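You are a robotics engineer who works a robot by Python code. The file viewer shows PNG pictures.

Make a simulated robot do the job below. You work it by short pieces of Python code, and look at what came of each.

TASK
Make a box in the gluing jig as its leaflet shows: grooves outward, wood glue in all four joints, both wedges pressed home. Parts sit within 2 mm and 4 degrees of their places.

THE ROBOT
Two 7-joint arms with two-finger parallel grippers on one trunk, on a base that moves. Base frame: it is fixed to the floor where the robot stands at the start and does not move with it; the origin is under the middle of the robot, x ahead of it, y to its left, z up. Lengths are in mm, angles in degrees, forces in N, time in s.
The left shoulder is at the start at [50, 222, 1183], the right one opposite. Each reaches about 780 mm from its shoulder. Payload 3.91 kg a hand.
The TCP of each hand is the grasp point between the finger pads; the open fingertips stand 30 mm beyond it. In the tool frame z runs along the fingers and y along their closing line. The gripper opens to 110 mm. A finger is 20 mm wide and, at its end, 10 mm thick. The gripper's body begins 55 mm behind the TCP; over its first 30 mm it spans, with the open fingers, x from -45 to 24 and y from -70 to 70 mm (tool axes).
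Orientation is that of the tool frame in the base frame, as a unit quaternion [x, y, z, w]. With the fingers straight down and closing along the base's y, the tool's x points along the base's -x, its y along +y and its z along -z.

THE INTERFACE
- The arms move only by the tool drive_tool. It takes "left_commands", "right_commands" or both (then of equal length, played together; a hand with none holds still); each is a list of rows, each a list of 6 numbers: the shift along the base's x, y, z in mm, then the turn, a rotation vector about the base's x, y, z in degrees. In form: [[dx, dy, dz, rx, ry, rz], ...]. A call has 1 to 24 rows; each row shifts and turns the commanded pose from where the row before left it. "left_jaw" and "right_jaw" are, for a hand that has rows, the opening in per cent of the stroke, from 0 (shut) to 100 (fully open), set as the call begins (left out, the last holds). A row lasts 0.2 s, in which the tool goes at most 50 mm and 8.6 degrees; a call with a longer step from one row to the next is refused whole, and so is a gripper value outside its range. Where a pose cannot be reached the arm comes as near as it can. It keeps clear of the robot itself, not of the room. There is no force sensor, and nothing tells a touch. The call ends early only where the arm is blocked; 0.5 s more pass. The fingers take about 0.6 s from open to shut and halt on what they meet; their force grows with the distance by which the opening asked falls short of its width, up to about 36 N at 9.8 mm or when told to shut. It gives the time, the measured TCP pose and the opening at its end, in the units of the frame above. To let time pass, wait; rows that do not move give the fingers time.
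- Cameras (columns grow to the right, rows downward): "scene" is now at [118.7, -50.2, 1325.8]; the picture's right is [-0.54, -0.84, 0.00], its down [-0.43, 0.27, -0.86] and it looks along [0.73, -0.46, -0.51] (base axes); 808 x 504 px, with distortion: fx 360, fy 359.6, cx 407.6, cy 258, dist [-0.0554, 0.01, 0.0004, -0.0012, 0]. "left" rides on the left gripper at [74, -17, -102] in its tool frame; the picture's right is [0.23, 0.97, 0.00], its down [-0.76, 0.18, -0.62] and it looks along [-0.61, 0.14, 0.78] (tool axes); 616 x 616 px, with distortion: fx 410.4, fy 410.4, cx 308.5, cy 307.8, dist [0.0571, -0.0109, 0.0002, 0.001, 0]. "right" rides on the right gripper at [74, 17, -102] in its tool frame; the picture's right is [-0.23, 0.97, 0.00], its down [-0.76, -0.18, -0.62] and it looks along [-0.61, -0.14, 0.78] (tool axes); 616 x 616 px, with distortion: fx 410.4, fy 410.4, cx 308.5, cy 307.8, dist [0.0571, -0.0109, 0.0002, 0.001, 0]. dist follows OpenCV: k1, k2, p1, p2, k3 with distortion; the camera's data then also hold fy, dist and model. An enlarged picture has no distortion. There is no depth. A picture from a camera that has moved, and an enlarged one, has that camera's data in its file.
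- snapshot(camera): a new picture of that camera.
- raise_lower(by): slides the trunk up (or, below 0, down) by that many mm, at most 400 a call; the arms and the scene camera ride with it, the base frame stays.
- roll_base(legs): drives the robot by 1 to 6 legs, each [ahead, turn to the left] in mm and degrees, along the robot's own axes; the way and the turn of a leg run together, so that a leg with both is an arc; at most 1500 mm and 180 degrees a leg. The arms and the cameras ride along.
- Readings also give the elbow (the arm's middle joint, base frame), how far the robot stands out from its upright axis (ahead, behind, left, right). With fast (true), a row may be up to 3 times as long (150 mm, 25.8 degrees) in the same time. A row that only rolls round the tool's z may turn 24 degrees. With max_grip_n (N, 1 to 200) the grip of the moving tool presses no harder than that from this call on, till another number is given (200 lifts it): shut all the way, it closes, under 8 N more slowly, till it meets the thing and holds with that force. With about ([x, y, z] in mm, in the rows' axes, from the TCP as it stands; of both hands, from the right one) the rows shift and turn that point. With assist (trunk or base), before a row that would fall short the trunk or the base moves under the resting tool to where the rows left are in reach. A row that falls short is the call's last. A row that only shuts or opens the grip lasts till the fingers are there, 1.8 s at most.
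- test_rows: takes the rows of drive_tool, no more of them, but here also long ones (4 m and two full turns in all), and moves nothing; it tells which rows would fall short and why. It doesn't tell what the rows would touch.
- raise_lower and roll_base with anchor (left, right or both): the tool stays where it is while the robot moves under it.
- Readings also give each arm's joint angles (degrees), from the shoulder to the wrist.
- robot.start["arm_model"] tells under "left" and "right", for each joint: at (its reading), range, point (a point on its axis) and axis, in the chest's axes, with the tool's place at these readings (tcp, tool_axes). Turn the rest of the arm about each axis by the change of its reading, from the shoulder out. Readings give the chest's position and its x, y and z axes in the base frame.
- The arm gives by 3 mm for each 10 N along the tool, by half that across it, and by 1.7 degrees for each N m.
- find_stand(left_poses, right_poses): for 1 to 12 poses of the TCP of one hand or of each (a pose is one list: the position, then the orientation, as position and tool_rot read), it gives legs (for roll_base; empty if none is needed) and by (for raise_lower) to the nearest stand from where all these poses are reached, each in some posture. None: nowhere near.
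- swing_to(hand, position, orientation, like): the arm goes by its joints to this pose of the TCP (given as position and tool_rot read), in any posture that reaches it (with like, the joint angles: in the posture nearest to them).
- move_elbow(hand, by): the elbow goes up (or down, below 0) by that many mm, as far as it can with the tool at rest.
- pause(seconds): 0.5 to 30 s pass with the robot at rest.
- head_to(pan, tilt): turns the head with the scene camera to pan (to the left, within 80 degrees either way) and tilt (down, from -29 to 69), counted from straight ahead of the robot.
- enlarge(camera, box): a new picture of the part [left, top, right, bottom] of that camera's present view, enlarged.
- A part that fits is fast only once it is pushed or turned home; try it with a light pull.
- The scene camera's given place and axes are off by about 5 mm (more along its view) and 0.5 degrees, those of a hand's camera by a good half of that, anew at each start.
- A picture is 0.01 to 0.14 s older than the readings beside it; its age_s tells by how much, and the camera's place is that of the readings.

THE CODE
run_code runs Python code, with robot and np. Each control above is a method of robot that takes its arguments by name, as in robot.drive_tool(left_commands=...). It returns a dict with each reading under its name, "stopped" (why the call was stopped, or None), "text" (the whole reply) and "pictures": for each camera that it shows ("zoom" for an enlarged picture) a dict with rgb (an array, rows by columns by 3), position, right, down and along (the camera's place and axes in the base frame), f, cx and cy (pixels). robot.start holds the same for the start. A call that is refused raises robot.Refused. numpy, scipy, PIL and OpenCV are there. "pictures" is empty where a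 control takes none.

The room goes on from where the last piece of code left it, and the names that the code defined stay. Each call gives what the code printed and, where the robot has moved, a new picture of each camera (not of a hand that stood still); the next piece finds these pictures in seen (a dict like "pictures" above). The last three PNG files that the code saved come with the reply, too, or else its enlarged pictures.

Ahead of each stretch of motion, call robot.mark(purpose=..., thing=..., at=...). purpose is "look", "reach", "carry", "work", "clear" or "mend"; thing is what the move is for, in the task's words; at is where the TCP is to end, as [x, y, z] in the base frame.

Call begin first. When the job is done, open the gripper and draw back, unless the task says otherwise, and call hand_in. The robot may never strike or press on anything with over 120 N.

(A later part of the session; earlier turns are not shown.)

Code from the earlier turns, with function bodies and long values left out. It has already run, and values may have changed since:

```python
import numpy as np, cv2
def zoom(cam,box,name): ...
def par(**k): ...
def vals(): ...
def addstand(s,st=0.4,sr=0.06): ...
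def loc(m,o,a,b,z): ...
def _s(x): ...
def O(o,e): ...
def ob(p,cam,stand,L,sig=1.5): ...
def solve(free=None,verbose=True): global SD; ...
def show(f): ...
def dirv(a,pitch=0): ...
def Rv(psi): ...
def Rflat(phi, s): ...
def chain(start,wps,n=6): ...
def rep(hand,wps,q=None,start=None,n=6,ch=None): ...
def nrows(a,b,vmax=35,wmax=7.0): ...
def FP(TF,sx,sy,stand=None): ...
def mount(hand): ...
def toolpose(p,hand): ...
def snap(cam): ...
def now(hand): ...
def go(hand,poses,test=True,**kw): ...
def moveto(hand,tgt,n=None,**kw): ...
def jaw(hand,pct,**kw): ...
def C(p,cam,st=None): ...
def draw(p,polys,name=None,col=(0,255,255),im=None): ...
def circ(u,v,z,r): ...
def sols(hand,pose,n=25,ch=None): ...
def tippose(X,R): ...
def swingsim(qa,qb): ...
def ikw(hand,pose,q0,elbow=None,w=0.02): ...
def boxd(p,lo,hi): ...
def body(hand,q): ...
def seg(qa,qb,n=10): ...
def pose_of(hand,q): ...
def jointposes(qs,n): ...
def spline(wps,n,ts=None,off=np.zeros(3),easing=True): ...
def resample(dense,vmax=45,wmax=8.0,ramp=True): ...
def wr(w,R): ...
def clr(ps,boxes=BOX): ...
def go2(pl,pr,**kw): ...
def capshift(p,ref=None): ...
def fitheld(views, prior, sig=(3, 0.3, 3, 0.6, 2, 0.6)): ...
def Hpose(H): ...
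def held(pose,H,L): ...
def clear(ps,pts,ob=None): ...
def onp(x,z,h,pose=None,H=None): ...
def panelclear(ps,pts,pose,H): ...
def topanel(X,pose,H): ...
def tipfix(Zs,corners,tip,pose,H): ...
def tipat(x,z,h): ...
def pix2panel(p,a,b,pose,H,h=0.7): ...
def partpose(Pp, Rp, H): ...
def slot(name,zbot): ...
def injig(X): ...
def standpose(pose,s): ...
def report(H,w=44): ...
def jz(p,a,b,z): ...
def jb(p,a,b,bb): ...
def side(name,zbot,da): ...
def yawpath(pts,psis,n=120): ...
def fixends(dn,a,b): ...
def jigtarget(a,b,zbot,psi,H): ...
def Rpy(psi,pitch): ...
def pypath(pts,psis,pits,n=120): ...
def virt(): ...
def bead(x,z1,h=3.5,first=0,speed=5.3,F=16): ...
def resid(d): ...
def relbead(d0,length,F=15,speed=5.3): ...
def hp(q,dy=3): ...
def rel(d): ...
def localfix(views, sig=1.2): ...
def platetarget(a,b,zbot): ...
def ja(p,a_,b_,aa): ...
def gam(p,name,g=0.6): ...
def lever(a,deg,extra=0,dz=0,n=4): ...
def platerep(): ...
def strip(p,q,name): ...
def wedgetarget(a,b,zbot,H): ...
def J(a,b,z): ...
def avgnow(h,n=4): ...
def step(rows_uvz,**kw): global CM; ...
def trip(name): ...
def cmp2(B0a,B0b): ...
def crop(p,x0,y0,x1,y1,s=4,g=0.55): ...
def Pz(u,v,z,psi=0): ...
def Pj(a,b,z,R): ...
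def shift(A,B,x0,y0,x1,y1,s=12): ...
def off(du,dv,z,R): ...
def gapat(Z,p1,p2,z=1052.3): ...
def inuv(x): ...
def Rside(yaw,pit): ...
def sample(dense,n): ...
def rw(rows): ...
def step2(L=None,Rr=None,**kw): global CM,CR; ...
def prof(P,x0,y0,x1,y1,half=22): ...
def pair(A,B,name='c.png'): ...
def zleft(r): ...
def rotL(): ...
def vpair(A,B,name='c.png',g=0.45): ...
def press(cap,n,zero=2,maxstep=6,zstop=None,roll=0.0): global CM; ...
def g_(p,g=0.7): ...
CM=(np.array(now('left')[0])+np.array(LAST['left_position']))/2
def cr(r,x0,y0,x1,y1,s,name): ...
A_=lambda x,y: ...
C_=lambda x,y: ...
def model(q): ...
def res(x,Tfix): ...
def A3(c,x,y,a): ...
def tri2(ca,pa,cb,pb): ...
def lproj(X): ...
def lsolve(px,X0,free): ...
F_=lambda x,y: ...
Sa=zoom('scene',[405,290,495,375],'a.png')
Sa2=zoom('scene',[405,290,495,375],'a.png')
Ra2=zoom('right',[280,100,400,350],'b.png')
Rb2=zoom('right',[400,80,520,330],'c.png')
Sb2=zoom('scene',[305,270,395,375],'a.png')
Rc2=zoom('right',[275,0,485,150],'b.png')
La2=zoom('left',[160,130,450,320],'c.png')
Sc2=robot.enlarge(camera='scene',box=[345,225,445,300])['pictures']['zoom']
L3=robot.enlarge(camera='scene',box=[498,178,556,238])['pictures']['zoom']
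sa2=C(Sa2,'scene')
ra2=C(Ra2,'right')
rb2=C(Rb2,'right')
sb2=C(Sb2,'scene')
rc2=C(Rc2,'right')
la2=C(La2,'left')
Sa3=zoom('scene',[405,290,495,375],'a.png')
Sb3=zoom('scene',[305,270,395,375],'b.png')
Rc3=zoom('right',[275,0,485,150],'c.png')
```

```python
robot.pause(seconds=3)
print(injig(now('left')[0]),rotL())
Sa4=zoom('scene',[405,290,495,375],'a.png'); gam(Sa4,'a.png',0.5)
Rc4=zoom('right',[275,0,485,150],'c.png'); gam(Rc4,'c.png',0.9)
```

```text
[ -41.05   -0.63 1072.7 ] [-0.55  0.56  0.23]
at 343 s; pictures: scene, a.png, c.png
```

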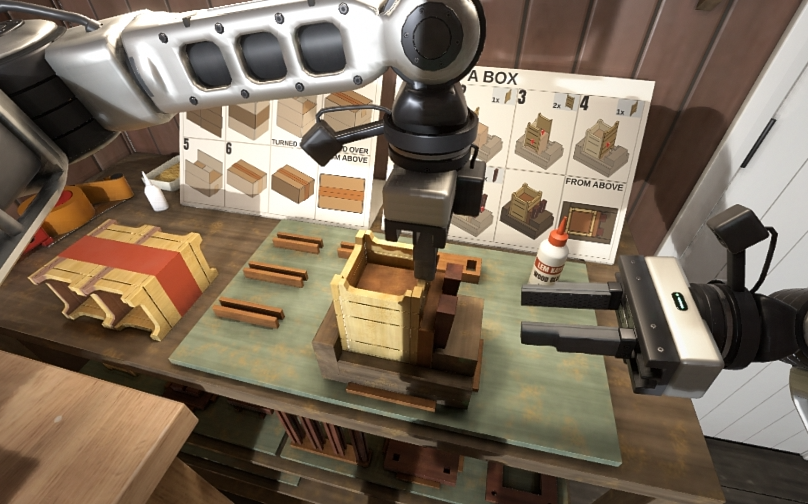

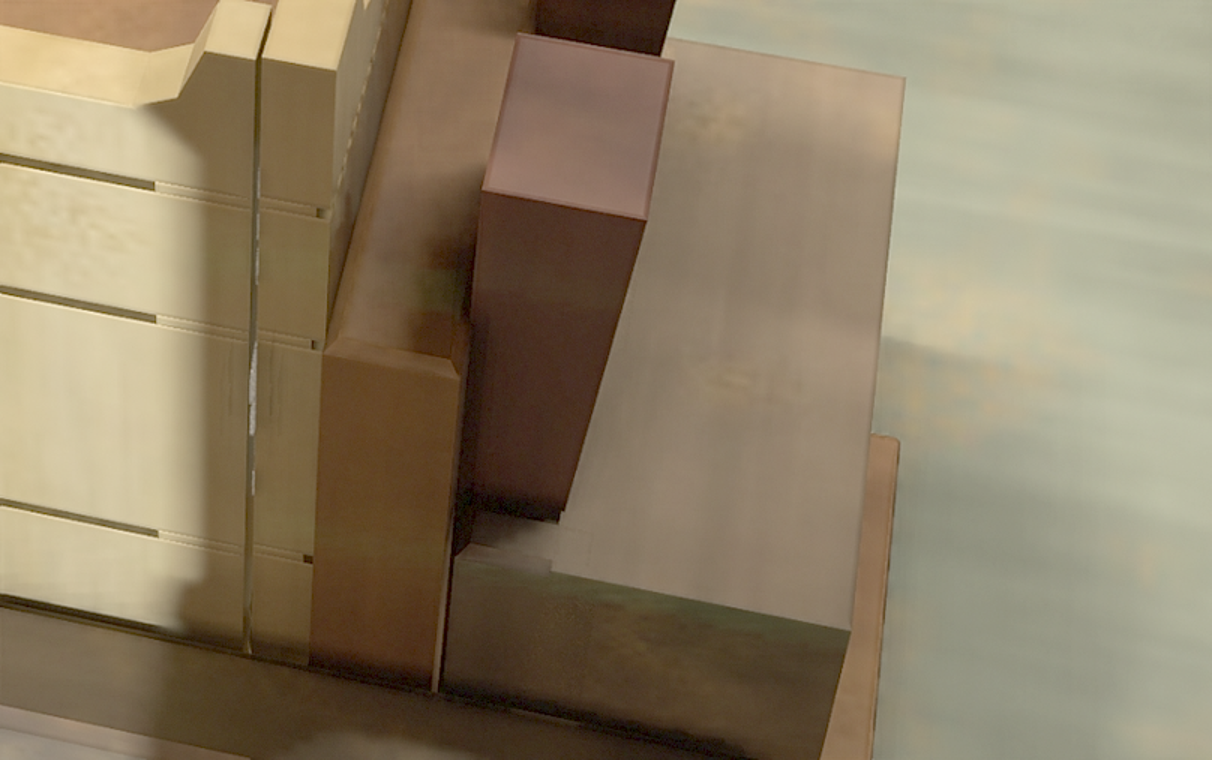

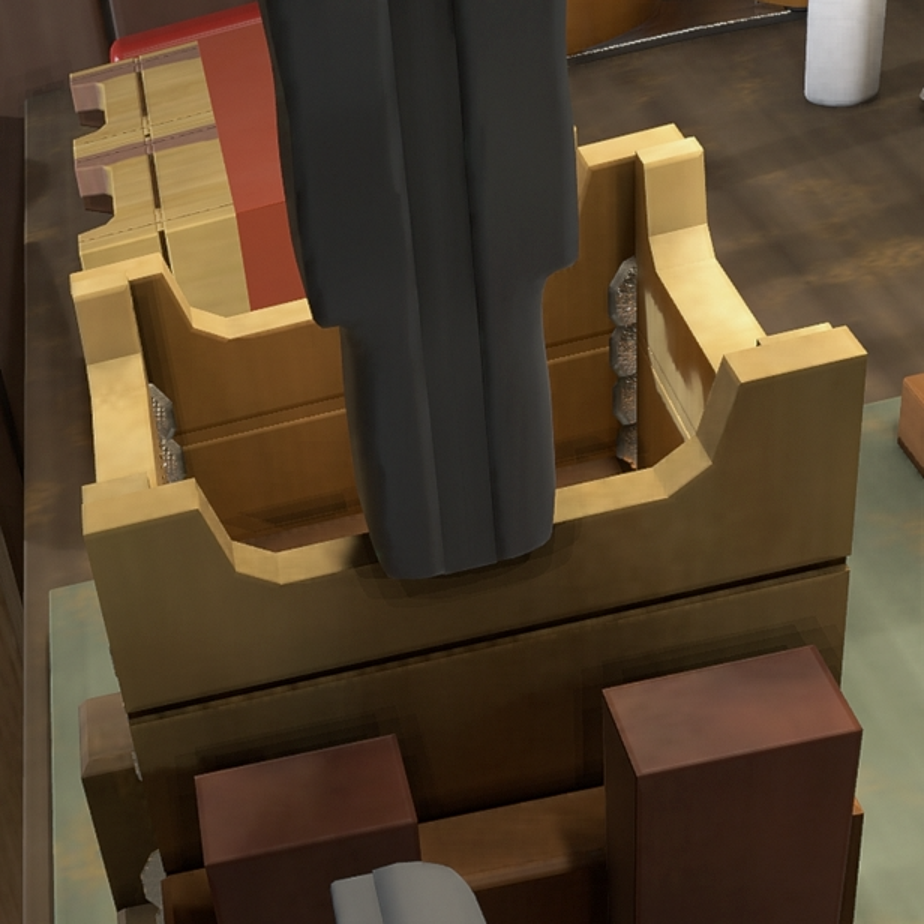

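```python
import cv2
def reg(Pa,Pb,x,y,h=22,srch=30):
    a=cv2.cvtColor(np.clip(Pa['rgb'],0,255).astype(np.uint8),cv2.COLOR_RGB2GRAY).astype(np.float32); b=cv2.cvtColor(np.clip(Pb['rgb'],0,255).astype(np.uint8),cv2.COLOR_RGB2GRAY).astype(np.float32)
    a=np.log(cv2.GaussianBlur(a,(0,0),1.0)+8); b=np.log(cv2.GaussianBlur(b,(0,0),1.0)+8)
    ga=np.hypot(cv2.Sobel(a,cv2.CV_32F,1,0),cv2.Sobel(a,cv2.CV_32F,0,1)); gb=np.hypot(cv2.Sobel(b,cv2.CV_32F,1,0),cv2.Sobel(b,cv2.CV_32F,0,1))
    pad=80; ga=cv2.copyMakeBorder(ga,pad,pad,pad,pad,cv2.BORDER_CONSTANT,value=0); gb=cv2.copyMakeBorder(gb,pad,pad,pad,pad,cv2.BORDER_CONSTANT,value=0)
    X=int(round(x/1.5))+pad; Y=int(round(y/1.5))+pad
    t=ga[Y-h:Y+h+1,X-h:X+h+1]; s_=gb[Y-h-srch:Y+h+srch+1,X-h-srch:X+h+srch+1]
    r_=cv2.matchTemplate(s_,t,cv2.TM_CCOEFF_NORMED); j,i=np.unravel_index(np.argmax(r_),r_.shape)
    def sub(m_,c_,p_): 
        d=m_-2*c_+p_; return 0 if d==0 else 0.5*(m_-p_)/d
    dx=i-srch+(sub(r_[j,i-1],r_[j,i],r_[j,i+1]) if 0<i<r_.shape[1]-1 else 0); dy=j-srch+(sub(r_[j-1,i],r_[j,i],r_[j+1,i]) if 0<j<r_.shape[0]-1 else 0)
    return round(float(dx*1.5),1),round(float(dy*1.5),1),round(float(r_.max()),2)
pts={'block far':(905,78),'block near':(850,630),'W2 nl':(481,193),'W2 nr':(644,223),'W2 fr':(672,63),'plate nr':(457,380),'front T':(334,68),'side g2':(156,317),'side g3':(158,533)}
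for nm,(x,y) in pts.items():
    print(nm.ljust(11),'wedge-press',reg(Sa3,Sa,x,y,14,16),'unloaded',reg(Sa3,Sa2,x,y,14,16),'after hold',reg(Sa3,Sa4,x,y,14,16))
ptsR={'fence':(82,774),'W2 fl':(195,772),'W2 fr':(396,731),'W1 fl':(604,685),'W1 fr':(815,641),'W1 br':(863,725),'g1 near':(128,706),'g1 far':(848,552),'T far':(868,341),'back T far':(675,117)}
for nm,(x,y) in ptsR.items():
    print(nm.ljust(11),'unloaded',reg(Rc3,Rc2,x,y,14,26),'after hold',reg(Rc3,Rc4,x,y,14,16))
```

```text
block far   wedge-press (2.3, 6.6, 0.9) unloaded (2.5, 4.9, 0.93) after hold (-0.1, -1.1, 0.98)
block near  wedge-press (2.8, 6.9, 0.94) unloaded (1.9, 13.3, 0.98) after hold (-0.2, -0.6, 0.98)
W2 nl       wedge-press (3.1, 7.7, 0.73) unloaded (-6.2, 10.7, 0.96) after hold (1.2, -2.7, 0.98)
W2 nr       wedge-press (0.3, 6.1, 0.79) unloaded (-4.5, 10.8, 0.99) after hold (1.4, -2.7, 0.99)
W2 fr       wedge-press (24.0, 24.0, 0.58) unloaded (-3.4, 7.9, 0.96) after hold (1.2, -3.1, 0.99)
plate nr    wedge-press (-1.6, 24.0, 0.68) unloaded (-5.8, 10.9, 0.92) after hold (1.1, -1.0, 0.95)
front T     wedge-press (-2.9, 3.3, 0.91) unloaded (-11.4, 5.9, 0.96) after hold (2.1, 1.5, 0.98)
side g2     wedge-press (0.4, 4.0, 0.96) unloaded (-9.8, 7.5, 0.99) after hold (1.9, 1.1, 0.97)
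side g3     wedge-press (0.1, 3.3, 0.97) unloaded (-4.9, 8.7, 0.97) after hold (-1.1, 0.2, 0.98)
fence       unloaded (-15.0, 3.7, 0.99) after hold (0.2, 3.5, 0.98)
W2 fl       unloaded (-25.5, 4.4, 0.95) after hold (-0.4, 4.2, 0.96)
W2 fr       unloaded (-26.8, 3.9, 0.94) after hold (-0.5, 4.4, 0.97)
W1 fl       unloaded (-27.0, 3.1, 0.98) after hold (-0.8, 4.7, 0.97)
W1 fr       unloaded (-28.2, 2.6, 0.97) after hold (-1.3, 4.8, 0.97)
W1 br       unloaded (-29.6, 2.6, 0.97) after hold (-1.5, 5.3, 0.99)
g1 near     unloaded (-25.3, -1.8, 0.95) after hold (1.3, 9.2, 0.98)
g1 far      unloaded (-27.1, -4.4, 0.98) after hold (-1.7, 10.2, 0.99)
T far       unloaded (-30.6, -5.0, 0.95) after hold (-1.5, 12.0, 0.99)
back T far  unloaded (-23.7, 0.5, 0.96) after hold (-1.1, 8.1, 0.96)
at 343 s; pictures: none, as the robot has not moved
```

```python
robot.pause(seconds=6)
print(injig(now('left')[0]),rotL())
Sa5=zoom('scene',[405,290,495,375],'a.png'); gam(Sa5,'a.png',0.5)
Rc5=zoom('right',[275,0,485,150],'c.png'); gam(Rc5,'c.png',0.9)
for nm,(x,y) in pts.items(): print(nm.ljust(11),reg(Sa3,Sa4,x,y,14,16),reg(Sa3,Sa5,x,y,14,16))
ptsR['bottle']=(845,95); ptsR['mat']=(52,590)
for nm,(x,y) in ptsR.items(): print(nm.ljust(11),reg(Rc3,Rc4,x,y,14,16),reg(Rc3,Rc5,x,y,14,20))
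```

```text
[ -41.05   -0.63 1072.7 ] [-0.55  0.56  0.23]
block far   (-0.1, -1.1, 0.98) (-0.1, -1.1, 0.98)
block near  (-0.2, -0.6, 0.98) (-0.1, -0.6, 0.98)
W2 nl       (1.2, -2.7, 0.98) (2.6, -6.2, 0.96)
W2 nr       (1.4, -2.7, 0.99) (2.5, -6.6, 0.97)
W2 fr       (1.2, -3.1, 0.99) (1.9, -6.2, 0.96)
plate nr    (1.1, -1.0, 0.95) (1.4, -1.2, 0.92)
front T     (2.1, 1.5, 0.98) (2.3, 1.6, 0.98)
side g2     (1.9, 1.1, 0.97) (2.0, 1.0, 0.97)
side g3     (-1.1, 0.2, 0.98) (-0.8, 0.2, 0.97)
fence       (0.2, 3.5, 0.98) (0.4, 3.5, 0.97)
W2 fl       (-0.4, 4.2, 0.96) (-0.7, 0.2, 0.96)
W2 fr       (-0.5, 4.4, 0.97) (-0.8, 0.2, 0.96)
W1 fl       (-0.8, 4.7, 0.97) (-0.4, 0.6, 0.96)
W1 fr       (-1.3, 4.8, 0.97) (-0.6, 0.6, 0.94)
W1 br       (-1.5, 5.3, 0.99) (-0.6, 0.8, 0.97)
g1 near     (1.3, 9.2, 0.98) (1.2, 10.0, 0.96)
g1 far      (-1.7, 10.2, 0.99) (-1.1, 10.9, 0.97)
T far       (-1.5, 12.0, 0.99) (-1.0, 12.9, 0.96)
back T far  (-1.1, 8.1, 0.96) (-0.5, 8.8, 0.98)
bottle      (-0.9, 2.9, 0.99) (-0.4, 3.0, 0.99)
mat         (0.2, 2.9, 0.99) (0.4, 3.2, 0.98)
at 349 s; pictures: scene, a.png, c.png
```

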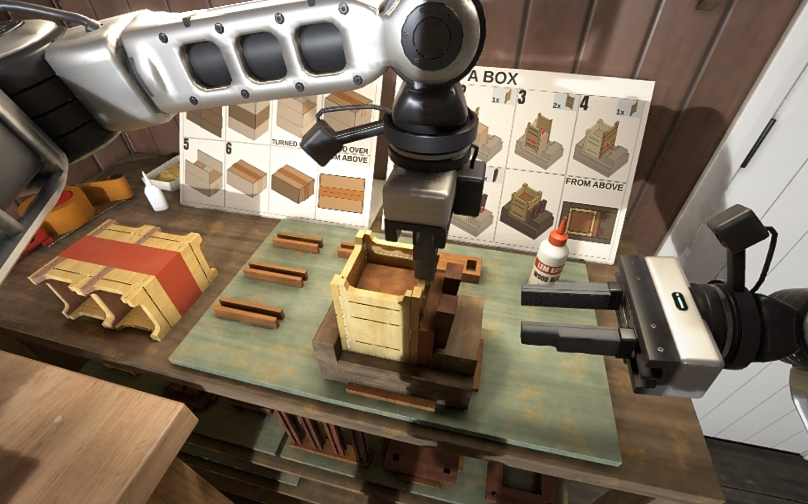

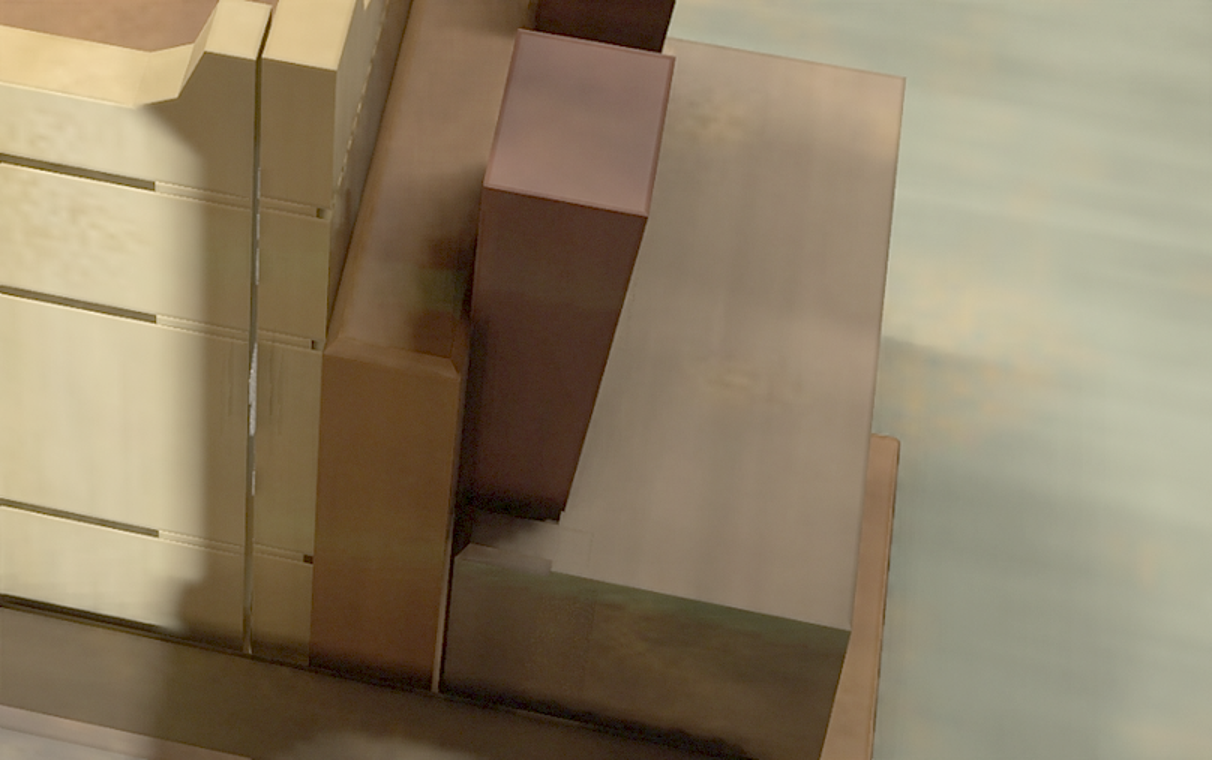

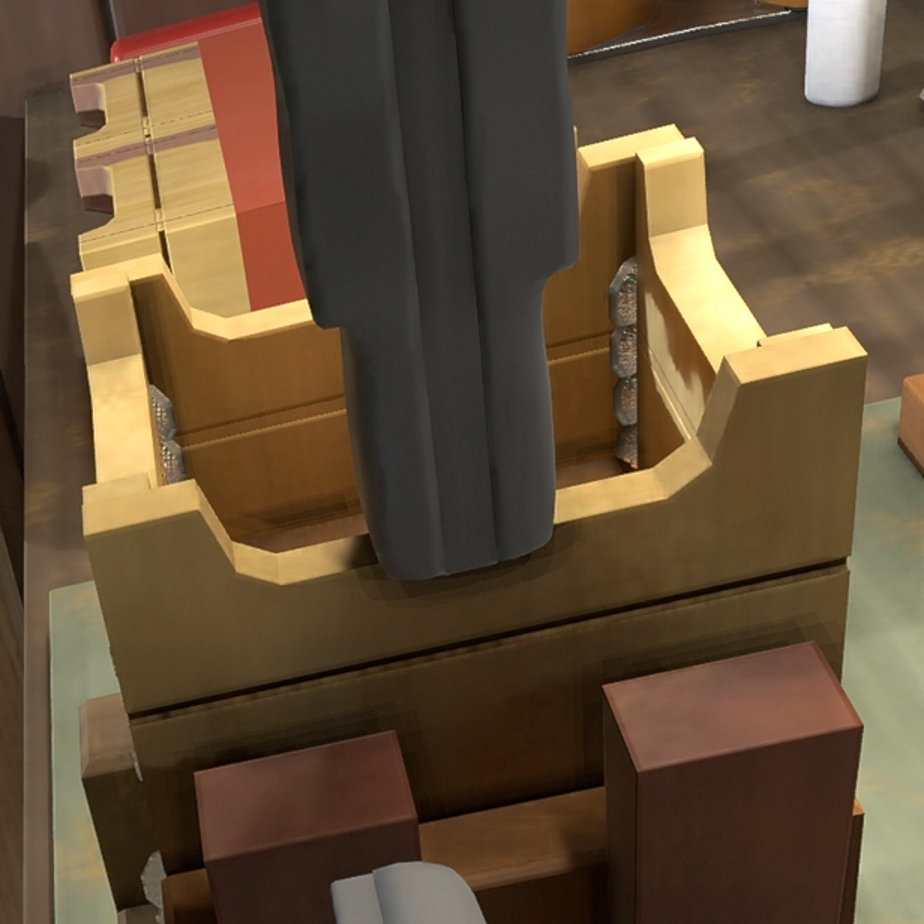

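```python
print(injig(CM))
robot.mark(purpose='reach',thing='far wedge',at=[float(x) for x in loc(vals(),'J',-70,-24.5,1066)])
step2([[0,0.8,10],[0,0.8,12],[-2,0,9],[-9,-6,1],[-11,-9,-2],[-6,-6,-6],[-1.4,-2.4,-5]],None)
print(injig(CM),rotL())
Sa6=zoom('scene',[405,290,495,375],'a.png'); gam(Sa6,'a.png',0.5)
Rc6=zoom('right',[275,0,485,150],'c.png'); gam(Rc6,'c.png',0.9)
for nm,(x,y) in pts.items(): print(nm.ljust(11),reg(Sa2,Sa6,x,y+10,14,16))
for nm,(x,y) in ptsR.items(): print(nm.ljust(11),reg(Rc2,Rc6,x-25,y,14,20))
```

```text
[ -40.64   -2.02 1048.15]
stopped None t 351.2
  left [ -70.8  -23.4 1065. ] defl [-0.7  0.3 -2.2] w 0.0
  right [-168.3   36.6 1058.5] defl [-0.3 -0.4  0.2] w 33.0
[ -70.12  -23.7  1067.15] [ 0.2  -0.01  0.22]
block far   (-0.5, -0.2, 0.92)
block near  (-0.5, -0.3, 0.96)
W2 nl       (4.5, -6.8, 0.85)
W2 nr       (4.7, -6.7, 0.97)
W2 fr       (4.3, -7.2, 0.97)
plate nr    (2.9, -1.3, 0.85)
front T     (3.8, 2.7, 0.65)
side g2     (3.5, 2.5, 0.97)
side g3     (0.8, 1.7, 0.99)
fence       (-0.9, -1.7, 0.93)
W2 fl       (-2.5, -6.3, 0.96)
W2 fr       (-1.4, -6.9, 0.92)
W1 fl       (-0.0, -7.0, 0.52)
W1 fr       (21.6, 30.0, 0.18)
W1 br       (0.8, -7.4, 0.94)
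g1 near     (0.6, 5.9, 0.96)
g1 far      (0.3, 5.7, 0.82)
T far       (-23.3, -20.2, 0.36)
back T far  (-30.0, 4.4, 0.23)
bottle      (-19.1, -0.2, 0.43)
mat         (-0.5, 0.4, 0.94)
at 351 s; pictures: scene, right, left, a.png, c.png
```

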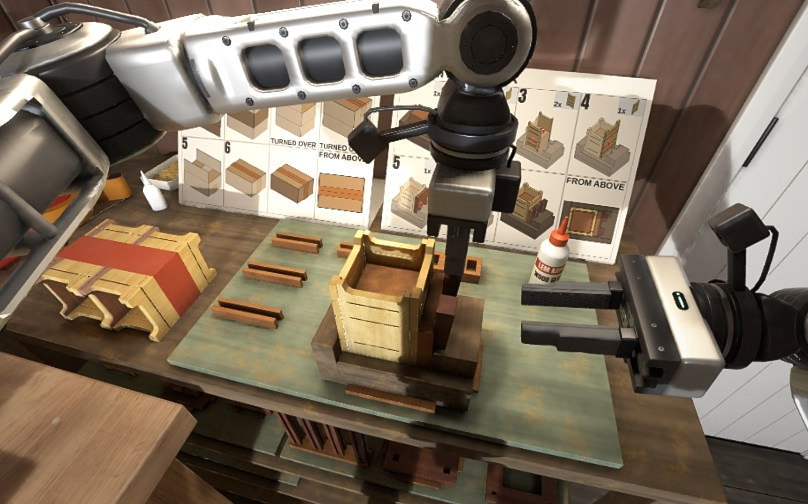

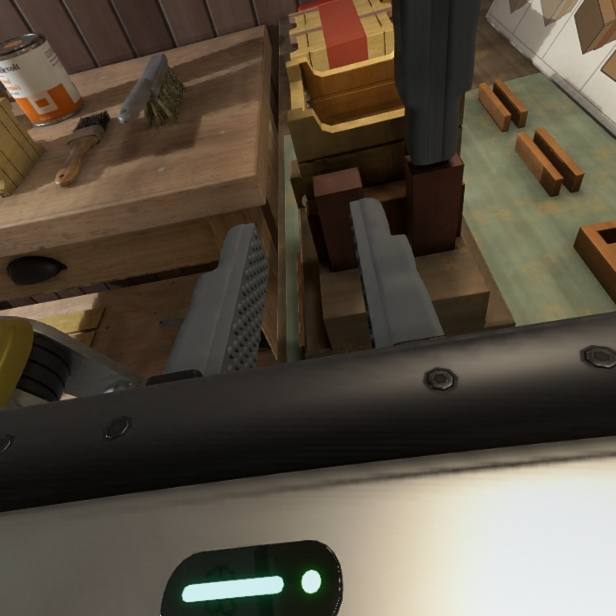

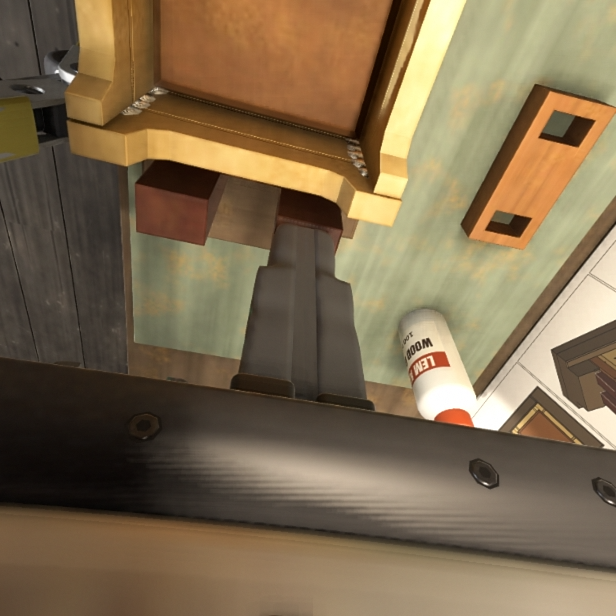

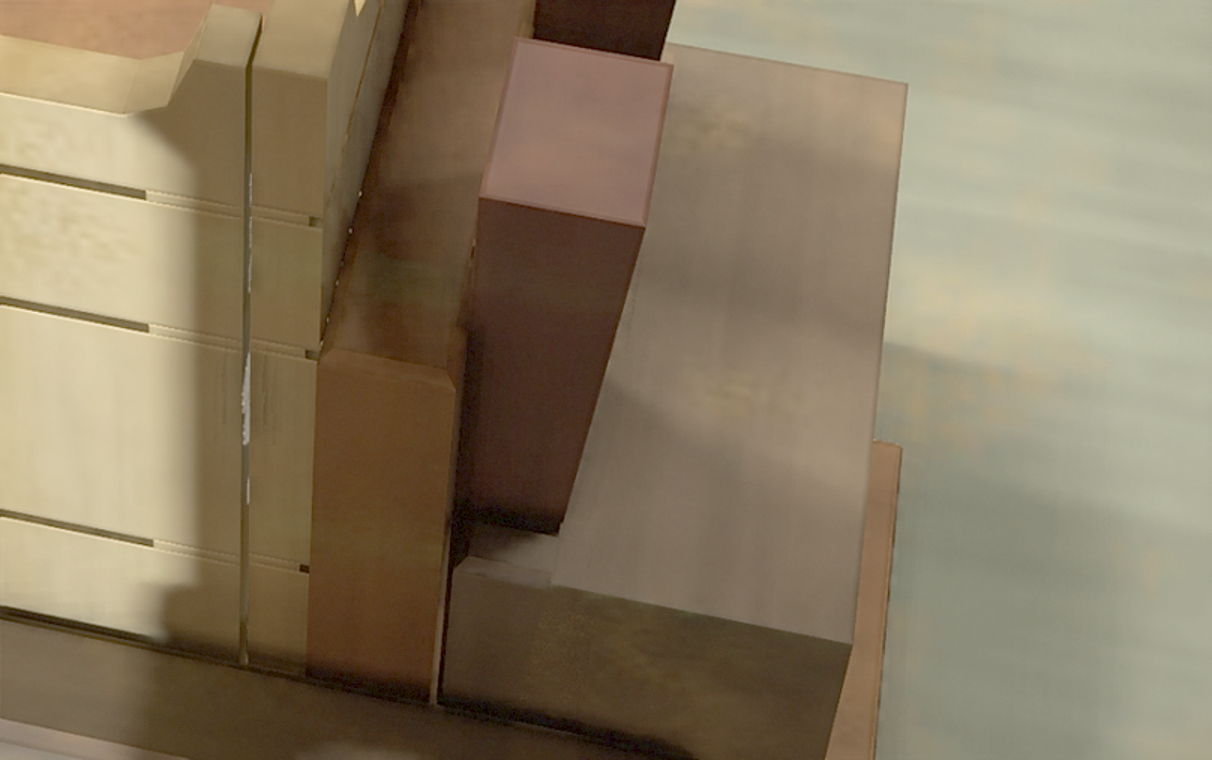

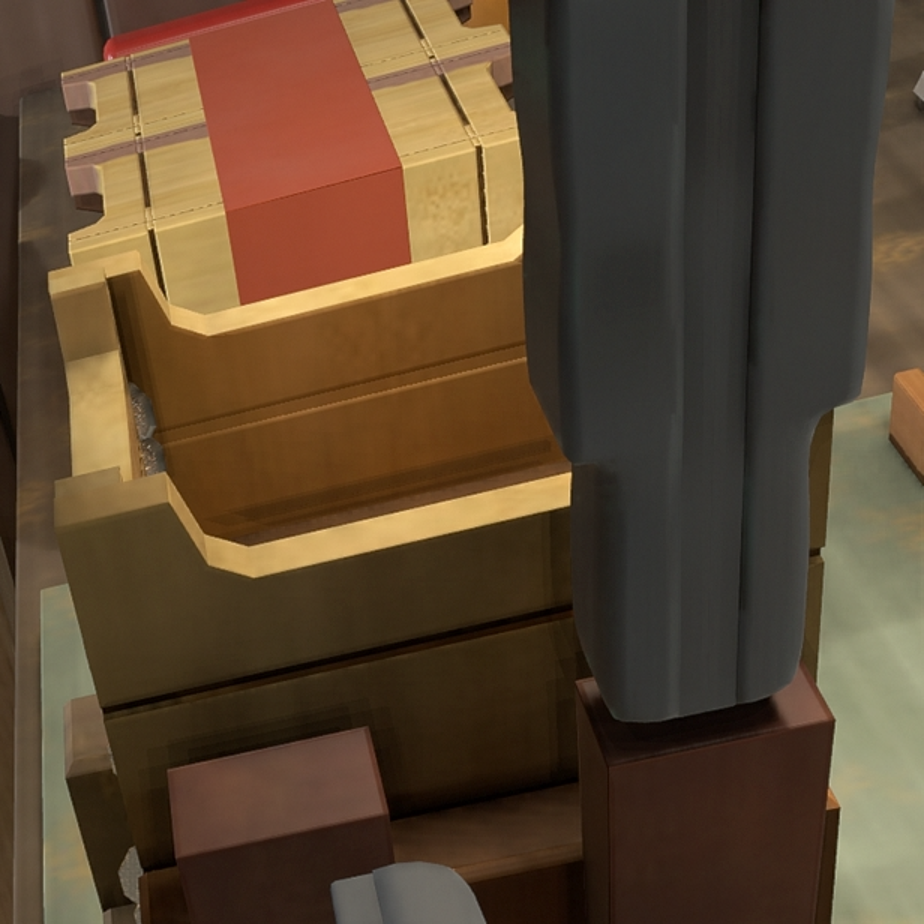

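```python
robot.mark(purpose='work',thing='far wedge',at=[float(x) for x in loc(vals(),'J',-70,-24.5,1058)])
step2([[0,-0.3,-7],[0,-0.5,-7],[0,-0.6,-7],[0,-0.6,-6],[0,-0.4,-5],[0,0,0],[0,0,0]],None)
print(injig(now('left')[0]),rotL())
Sa7=zoom('scene',[405,290,495,375],'a.png'); gam(Sa7,'a.png',0.5)
Rb7=zoom('right',[280,100,490,310],'c.png'); gam(Rb7,'c.png',0.55)
```

```text
stopped None t 352.7
  left [ -70.4  -23.  1059.6] defl [-0.3  3.1 24.4] w 0.0
  right [-167.4   39.3 1058.9] defl [0.5 2.3 0.5] w 33.0
[ -70.06  -22.44 1058.67] [-0.56  0.15  0.14]
at 353 s; pictures: scene, right, left, a.png, c.png
```

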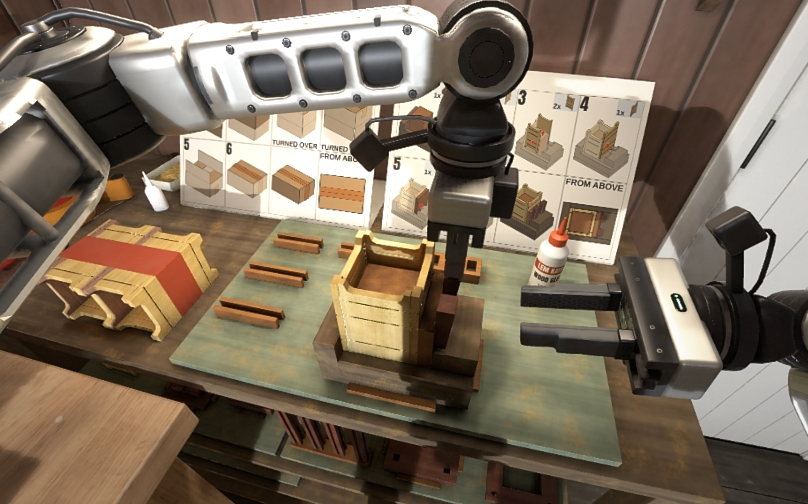

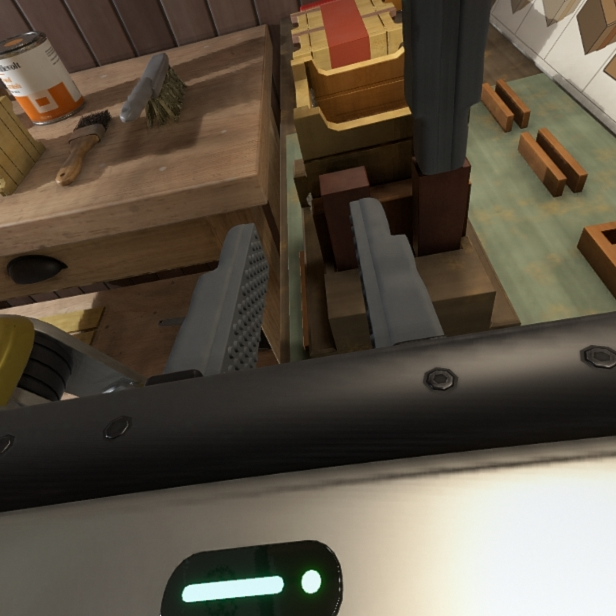

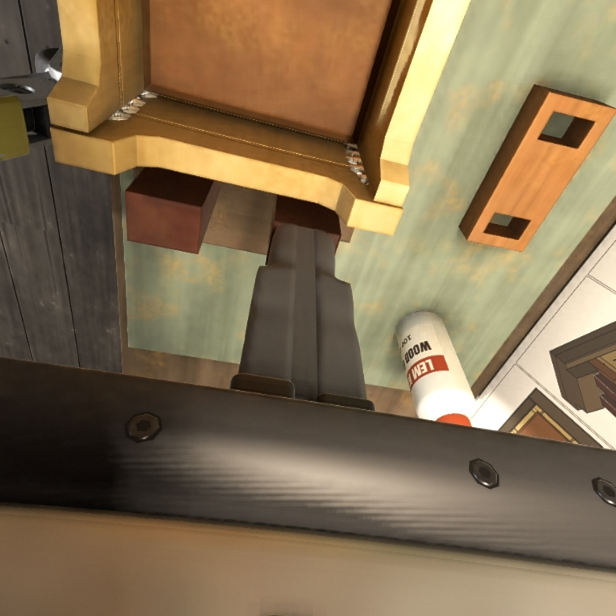

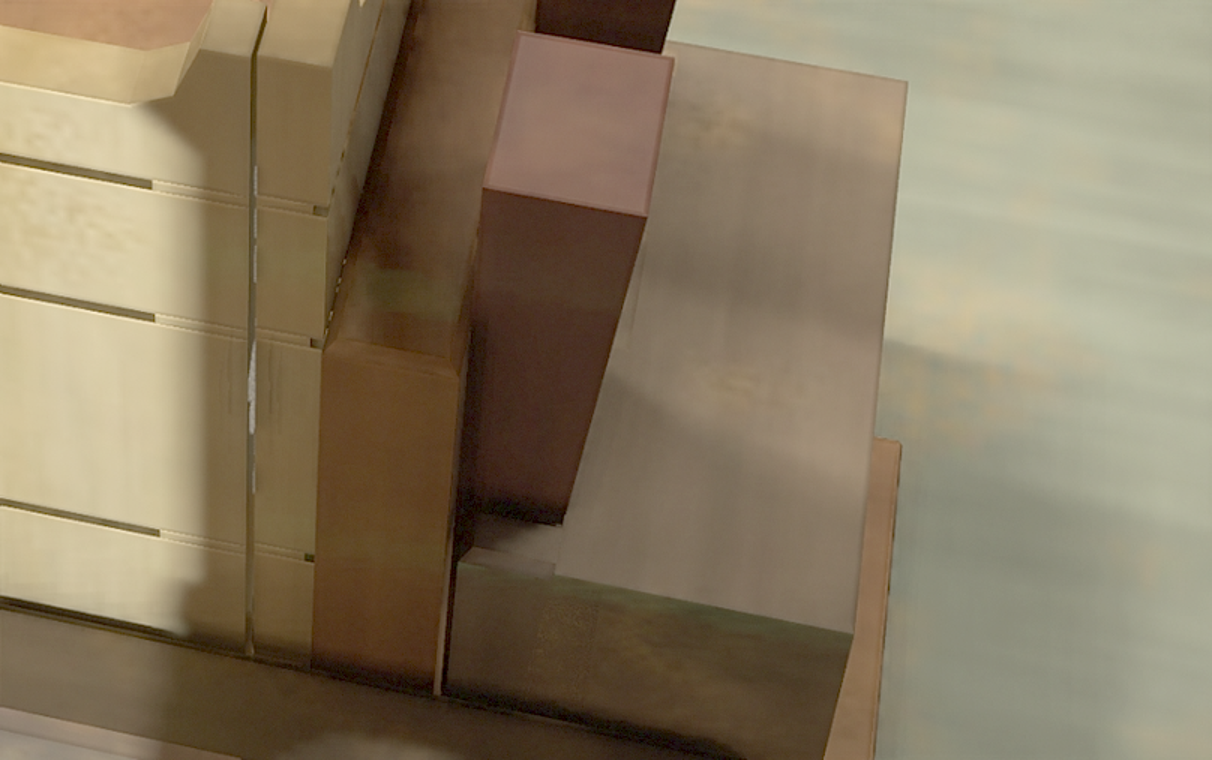

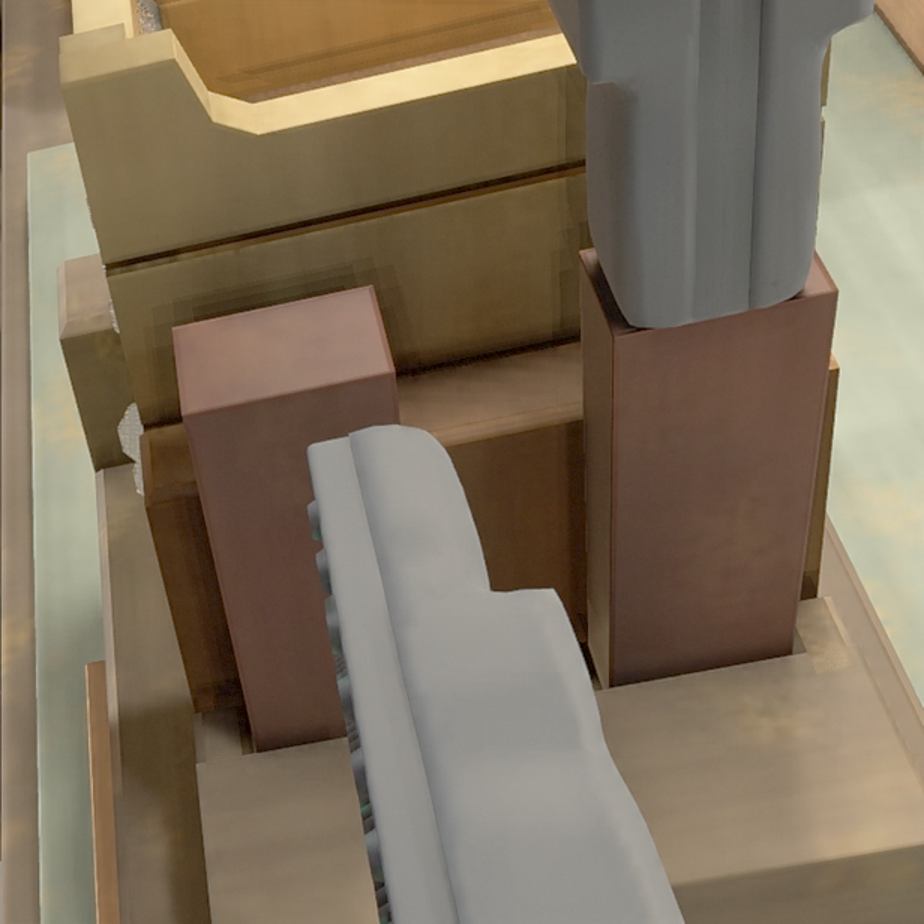

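```python
r7=C(Rb7,'right')
print('W1',A3(r7,614,337,-78.9),A3(r7,838,292,-78.9),'base',A3(r7,610,687,-74),A3(r7,793,655,-74))
print('W2',A3(r7,183,417,-79.2),A3(r7,396,372,-79.2),'base',A3(r7,256,752,-74),A3(r7,344,738,-74))
robot.mark(purpose='work',thing='near wedge',at=[float(x) for x in loc(vals(),'J',-70,23.3,1059)])
step2([[0,1,12],[0,1,14],[0,6,7],[0,17,1],[0,17,-1],[0,6,-4],[0,0,-7],[0,-0.7,-8],[0,-0.7,-8],[0,-0.6,-6],[0,0,0],[0,0,0]],None)
print(injig(CM),injig(now('left')[0]),rotL())
Sa8=zoom('scene',[405,290,495,375],'a.png'); gam(Sa8,'a.png',0.5)
Rb8=zoom('right',[280,100,490,310],'c.png'); gam(Rb8,'c.png',0.55)
for nm,(x,y) in {'fence':(60,337),'W1 br':(838,292),'W1 base':(793,655),'tooth':(830,598),'W2 bl':(183,417),'W2 fl':(173,327),'W2 base':(256,752),'g1':(107,272),'T':(61,84)}.items(): print(nm.ljust(9),reg(Rb7,Rb8,x,y,12,16))
```

```text
W1 [-78.9, -14.0, 1028.2] [-78.9, -38.2, 1028.0] base [-74.0, -13.9, 971.0] [-74.0, -38.2, 970.6]
W2 [-79.2, 34.4, 1029.7] [-79.2, 10.1, 1029.8] base [-74.0, 34.7, 971.1] [-74.0, 22.5, 970.7]
stopped None t 355.2
  left [ -70.6   22.3 1059.5] defl [-0.6  2.4 24.3] w 0.0
  right [-167.4   39.  1058.7] defl [0.5 2.  0.3] w 33.0
[ -69.95   19.89 1035.15] [ -69.46   22.17 1058.4 ] [-0.46  0.2   0.26]
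fence     (-1.3, -0.7, 0.99)
W1 br     (-3.1, -1.4, 0.95)
W1 base   (-1.8, -1.1, 0.96)
tooth     (-2.0, -1.6, 0.97)
W2 bl     (-1.6, -1.3, 0.75)
W2 fl     (-1.3, 8.9, 0.7)
W2 base   (-1.7, -1.4, 0.98)
g1        (-3.1, -1.6, 0.9)
T         (-4.2, -0.8, 0.91)
at 355 s; pictures: scene, left, a.png, c.png
```

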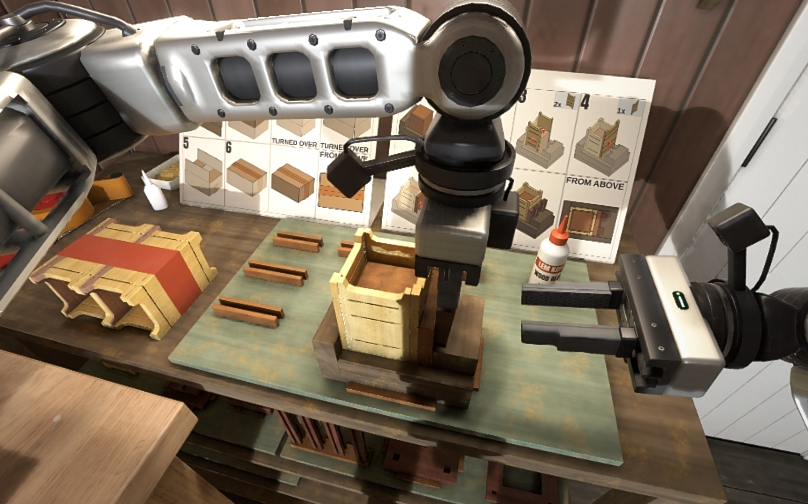

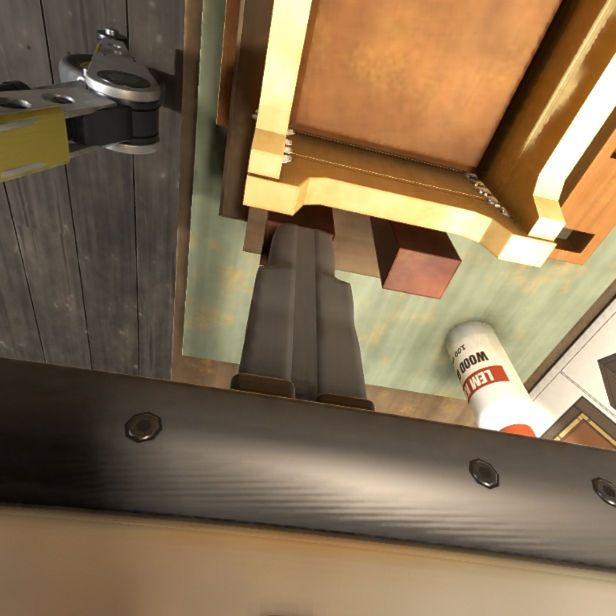

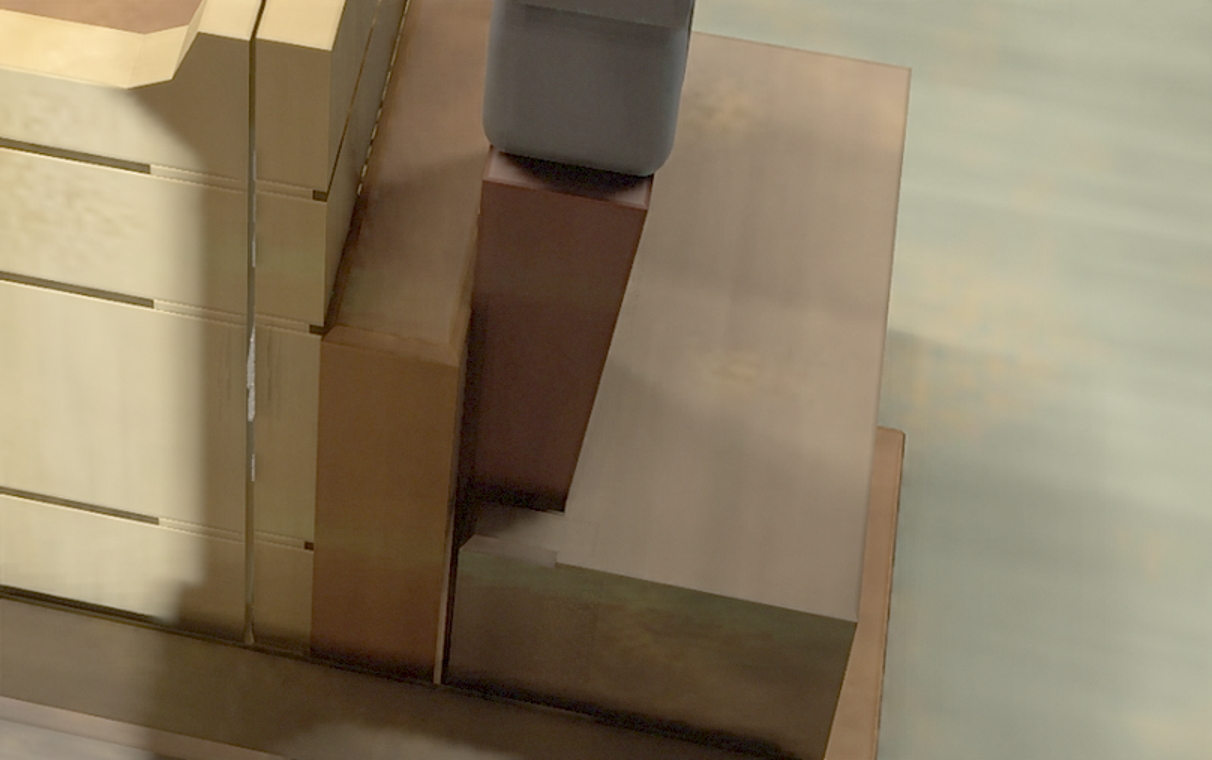

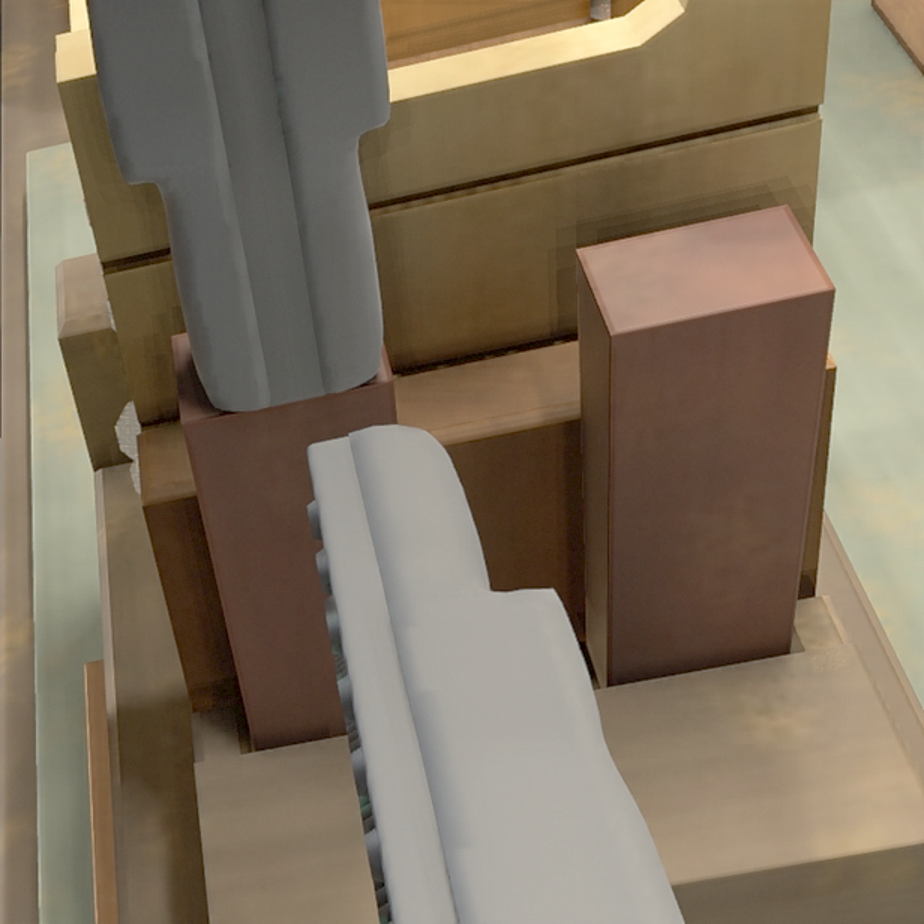

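```python
robot.mark(purpose='clear',thing='near wedge',at=[float(x) for x in loc(vals(),'J',-70,23,1092)])
step2([[0,1,12],[0,1,14],[0,1,16],[0,0,15]],None)
Sa9=robot.enlarge(camera='scene',box=[405,290,495,375])['pictures']['zoom']
Rb9=robot.enlarge(camera='right',box=[280,100,490,310])['pictures']['zoom']
robot.pause(seconds=4)
Sa10=zoom('scene',[405,290,495,375],'a.png'); gam(Sa10,'a.png',0.5)
Rb10=zoom('right',[280,100,490,310],'c.png'); gam(Rb10,'c.png',0.55)
for nm,(x,y) in pts.items(): print(nm.ljust(11),reg(Sa2,Sa9,x,y+10,14,24),reg(Sa9,Sa10,x,y,14,16))
for nm,(x,y) in {'fence':(50,337),'W1 br':(815,292),'W1 base':(775,655),'tooth':(812,598),'W2 bl':(160,420),'W2 fl':(150,335),'W2 base':(238,752),'g1':(83,270),'g1 far':(795,110)}.items(): print(nm.ljust(9),reg(Rb9,Rb10,x,y,14,16))
```

```text
stopped None t 356.4
  left [ -69.5   23.2 1089.8] defl [ 0.4  0.3 -2.4] w 0.0
  right [-167.4   36.2 1058.8] defl [ 0.5 -0.8  0.4] w 33.0
block far   (1.9, -13.0, 0.95) (0.2, 1.3, 0.97)
block near  (2.0, -12.8, 0.96) (0.4, 1.0, 0.97)
W2 nl       (1.6, -15.5, 0.82) (0.6, 1.1, 0.98)
W2 nr       (1.3, -15.9, 0.98) (0.4, 1.4, 0.98)
W2 fr       (1.4, -16.3, 0.98) (0.3, 1.3, 0.99)
plate nr    (0.2, -16.3, 0.67) (0.4, 1.1, 0.96)
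front T     (-0.4, -17.5, 0.95) (0.5, 1.5, 0.97)
side g2     (-0.8, -14.2, 0.95) (1.0, 1.2, 0.97)
side g3     (-1.1, -12.2, 0.99) (1.5, 1.1, 0.97)
fence     (-1.3, -3.6, 0.99)
W1 br     (0.1, -6.3, 1.0)
W1 base   (0.3, -4.2, 0.99)
tooth     (0.3, -4.1, 0.99)
W2 bl     (-1.8, -5.0, 0.96)
W2 fl     (-1.4, -5.6, 0.97)
W2 base   (-1.6, -3.6, 0.95)
g1        (-1.9, -5.2, 0.95)
g1 far    (-0.1, -6.3, 0.99)
at 360 s; pictures: scene, left, a.png, c.png
```

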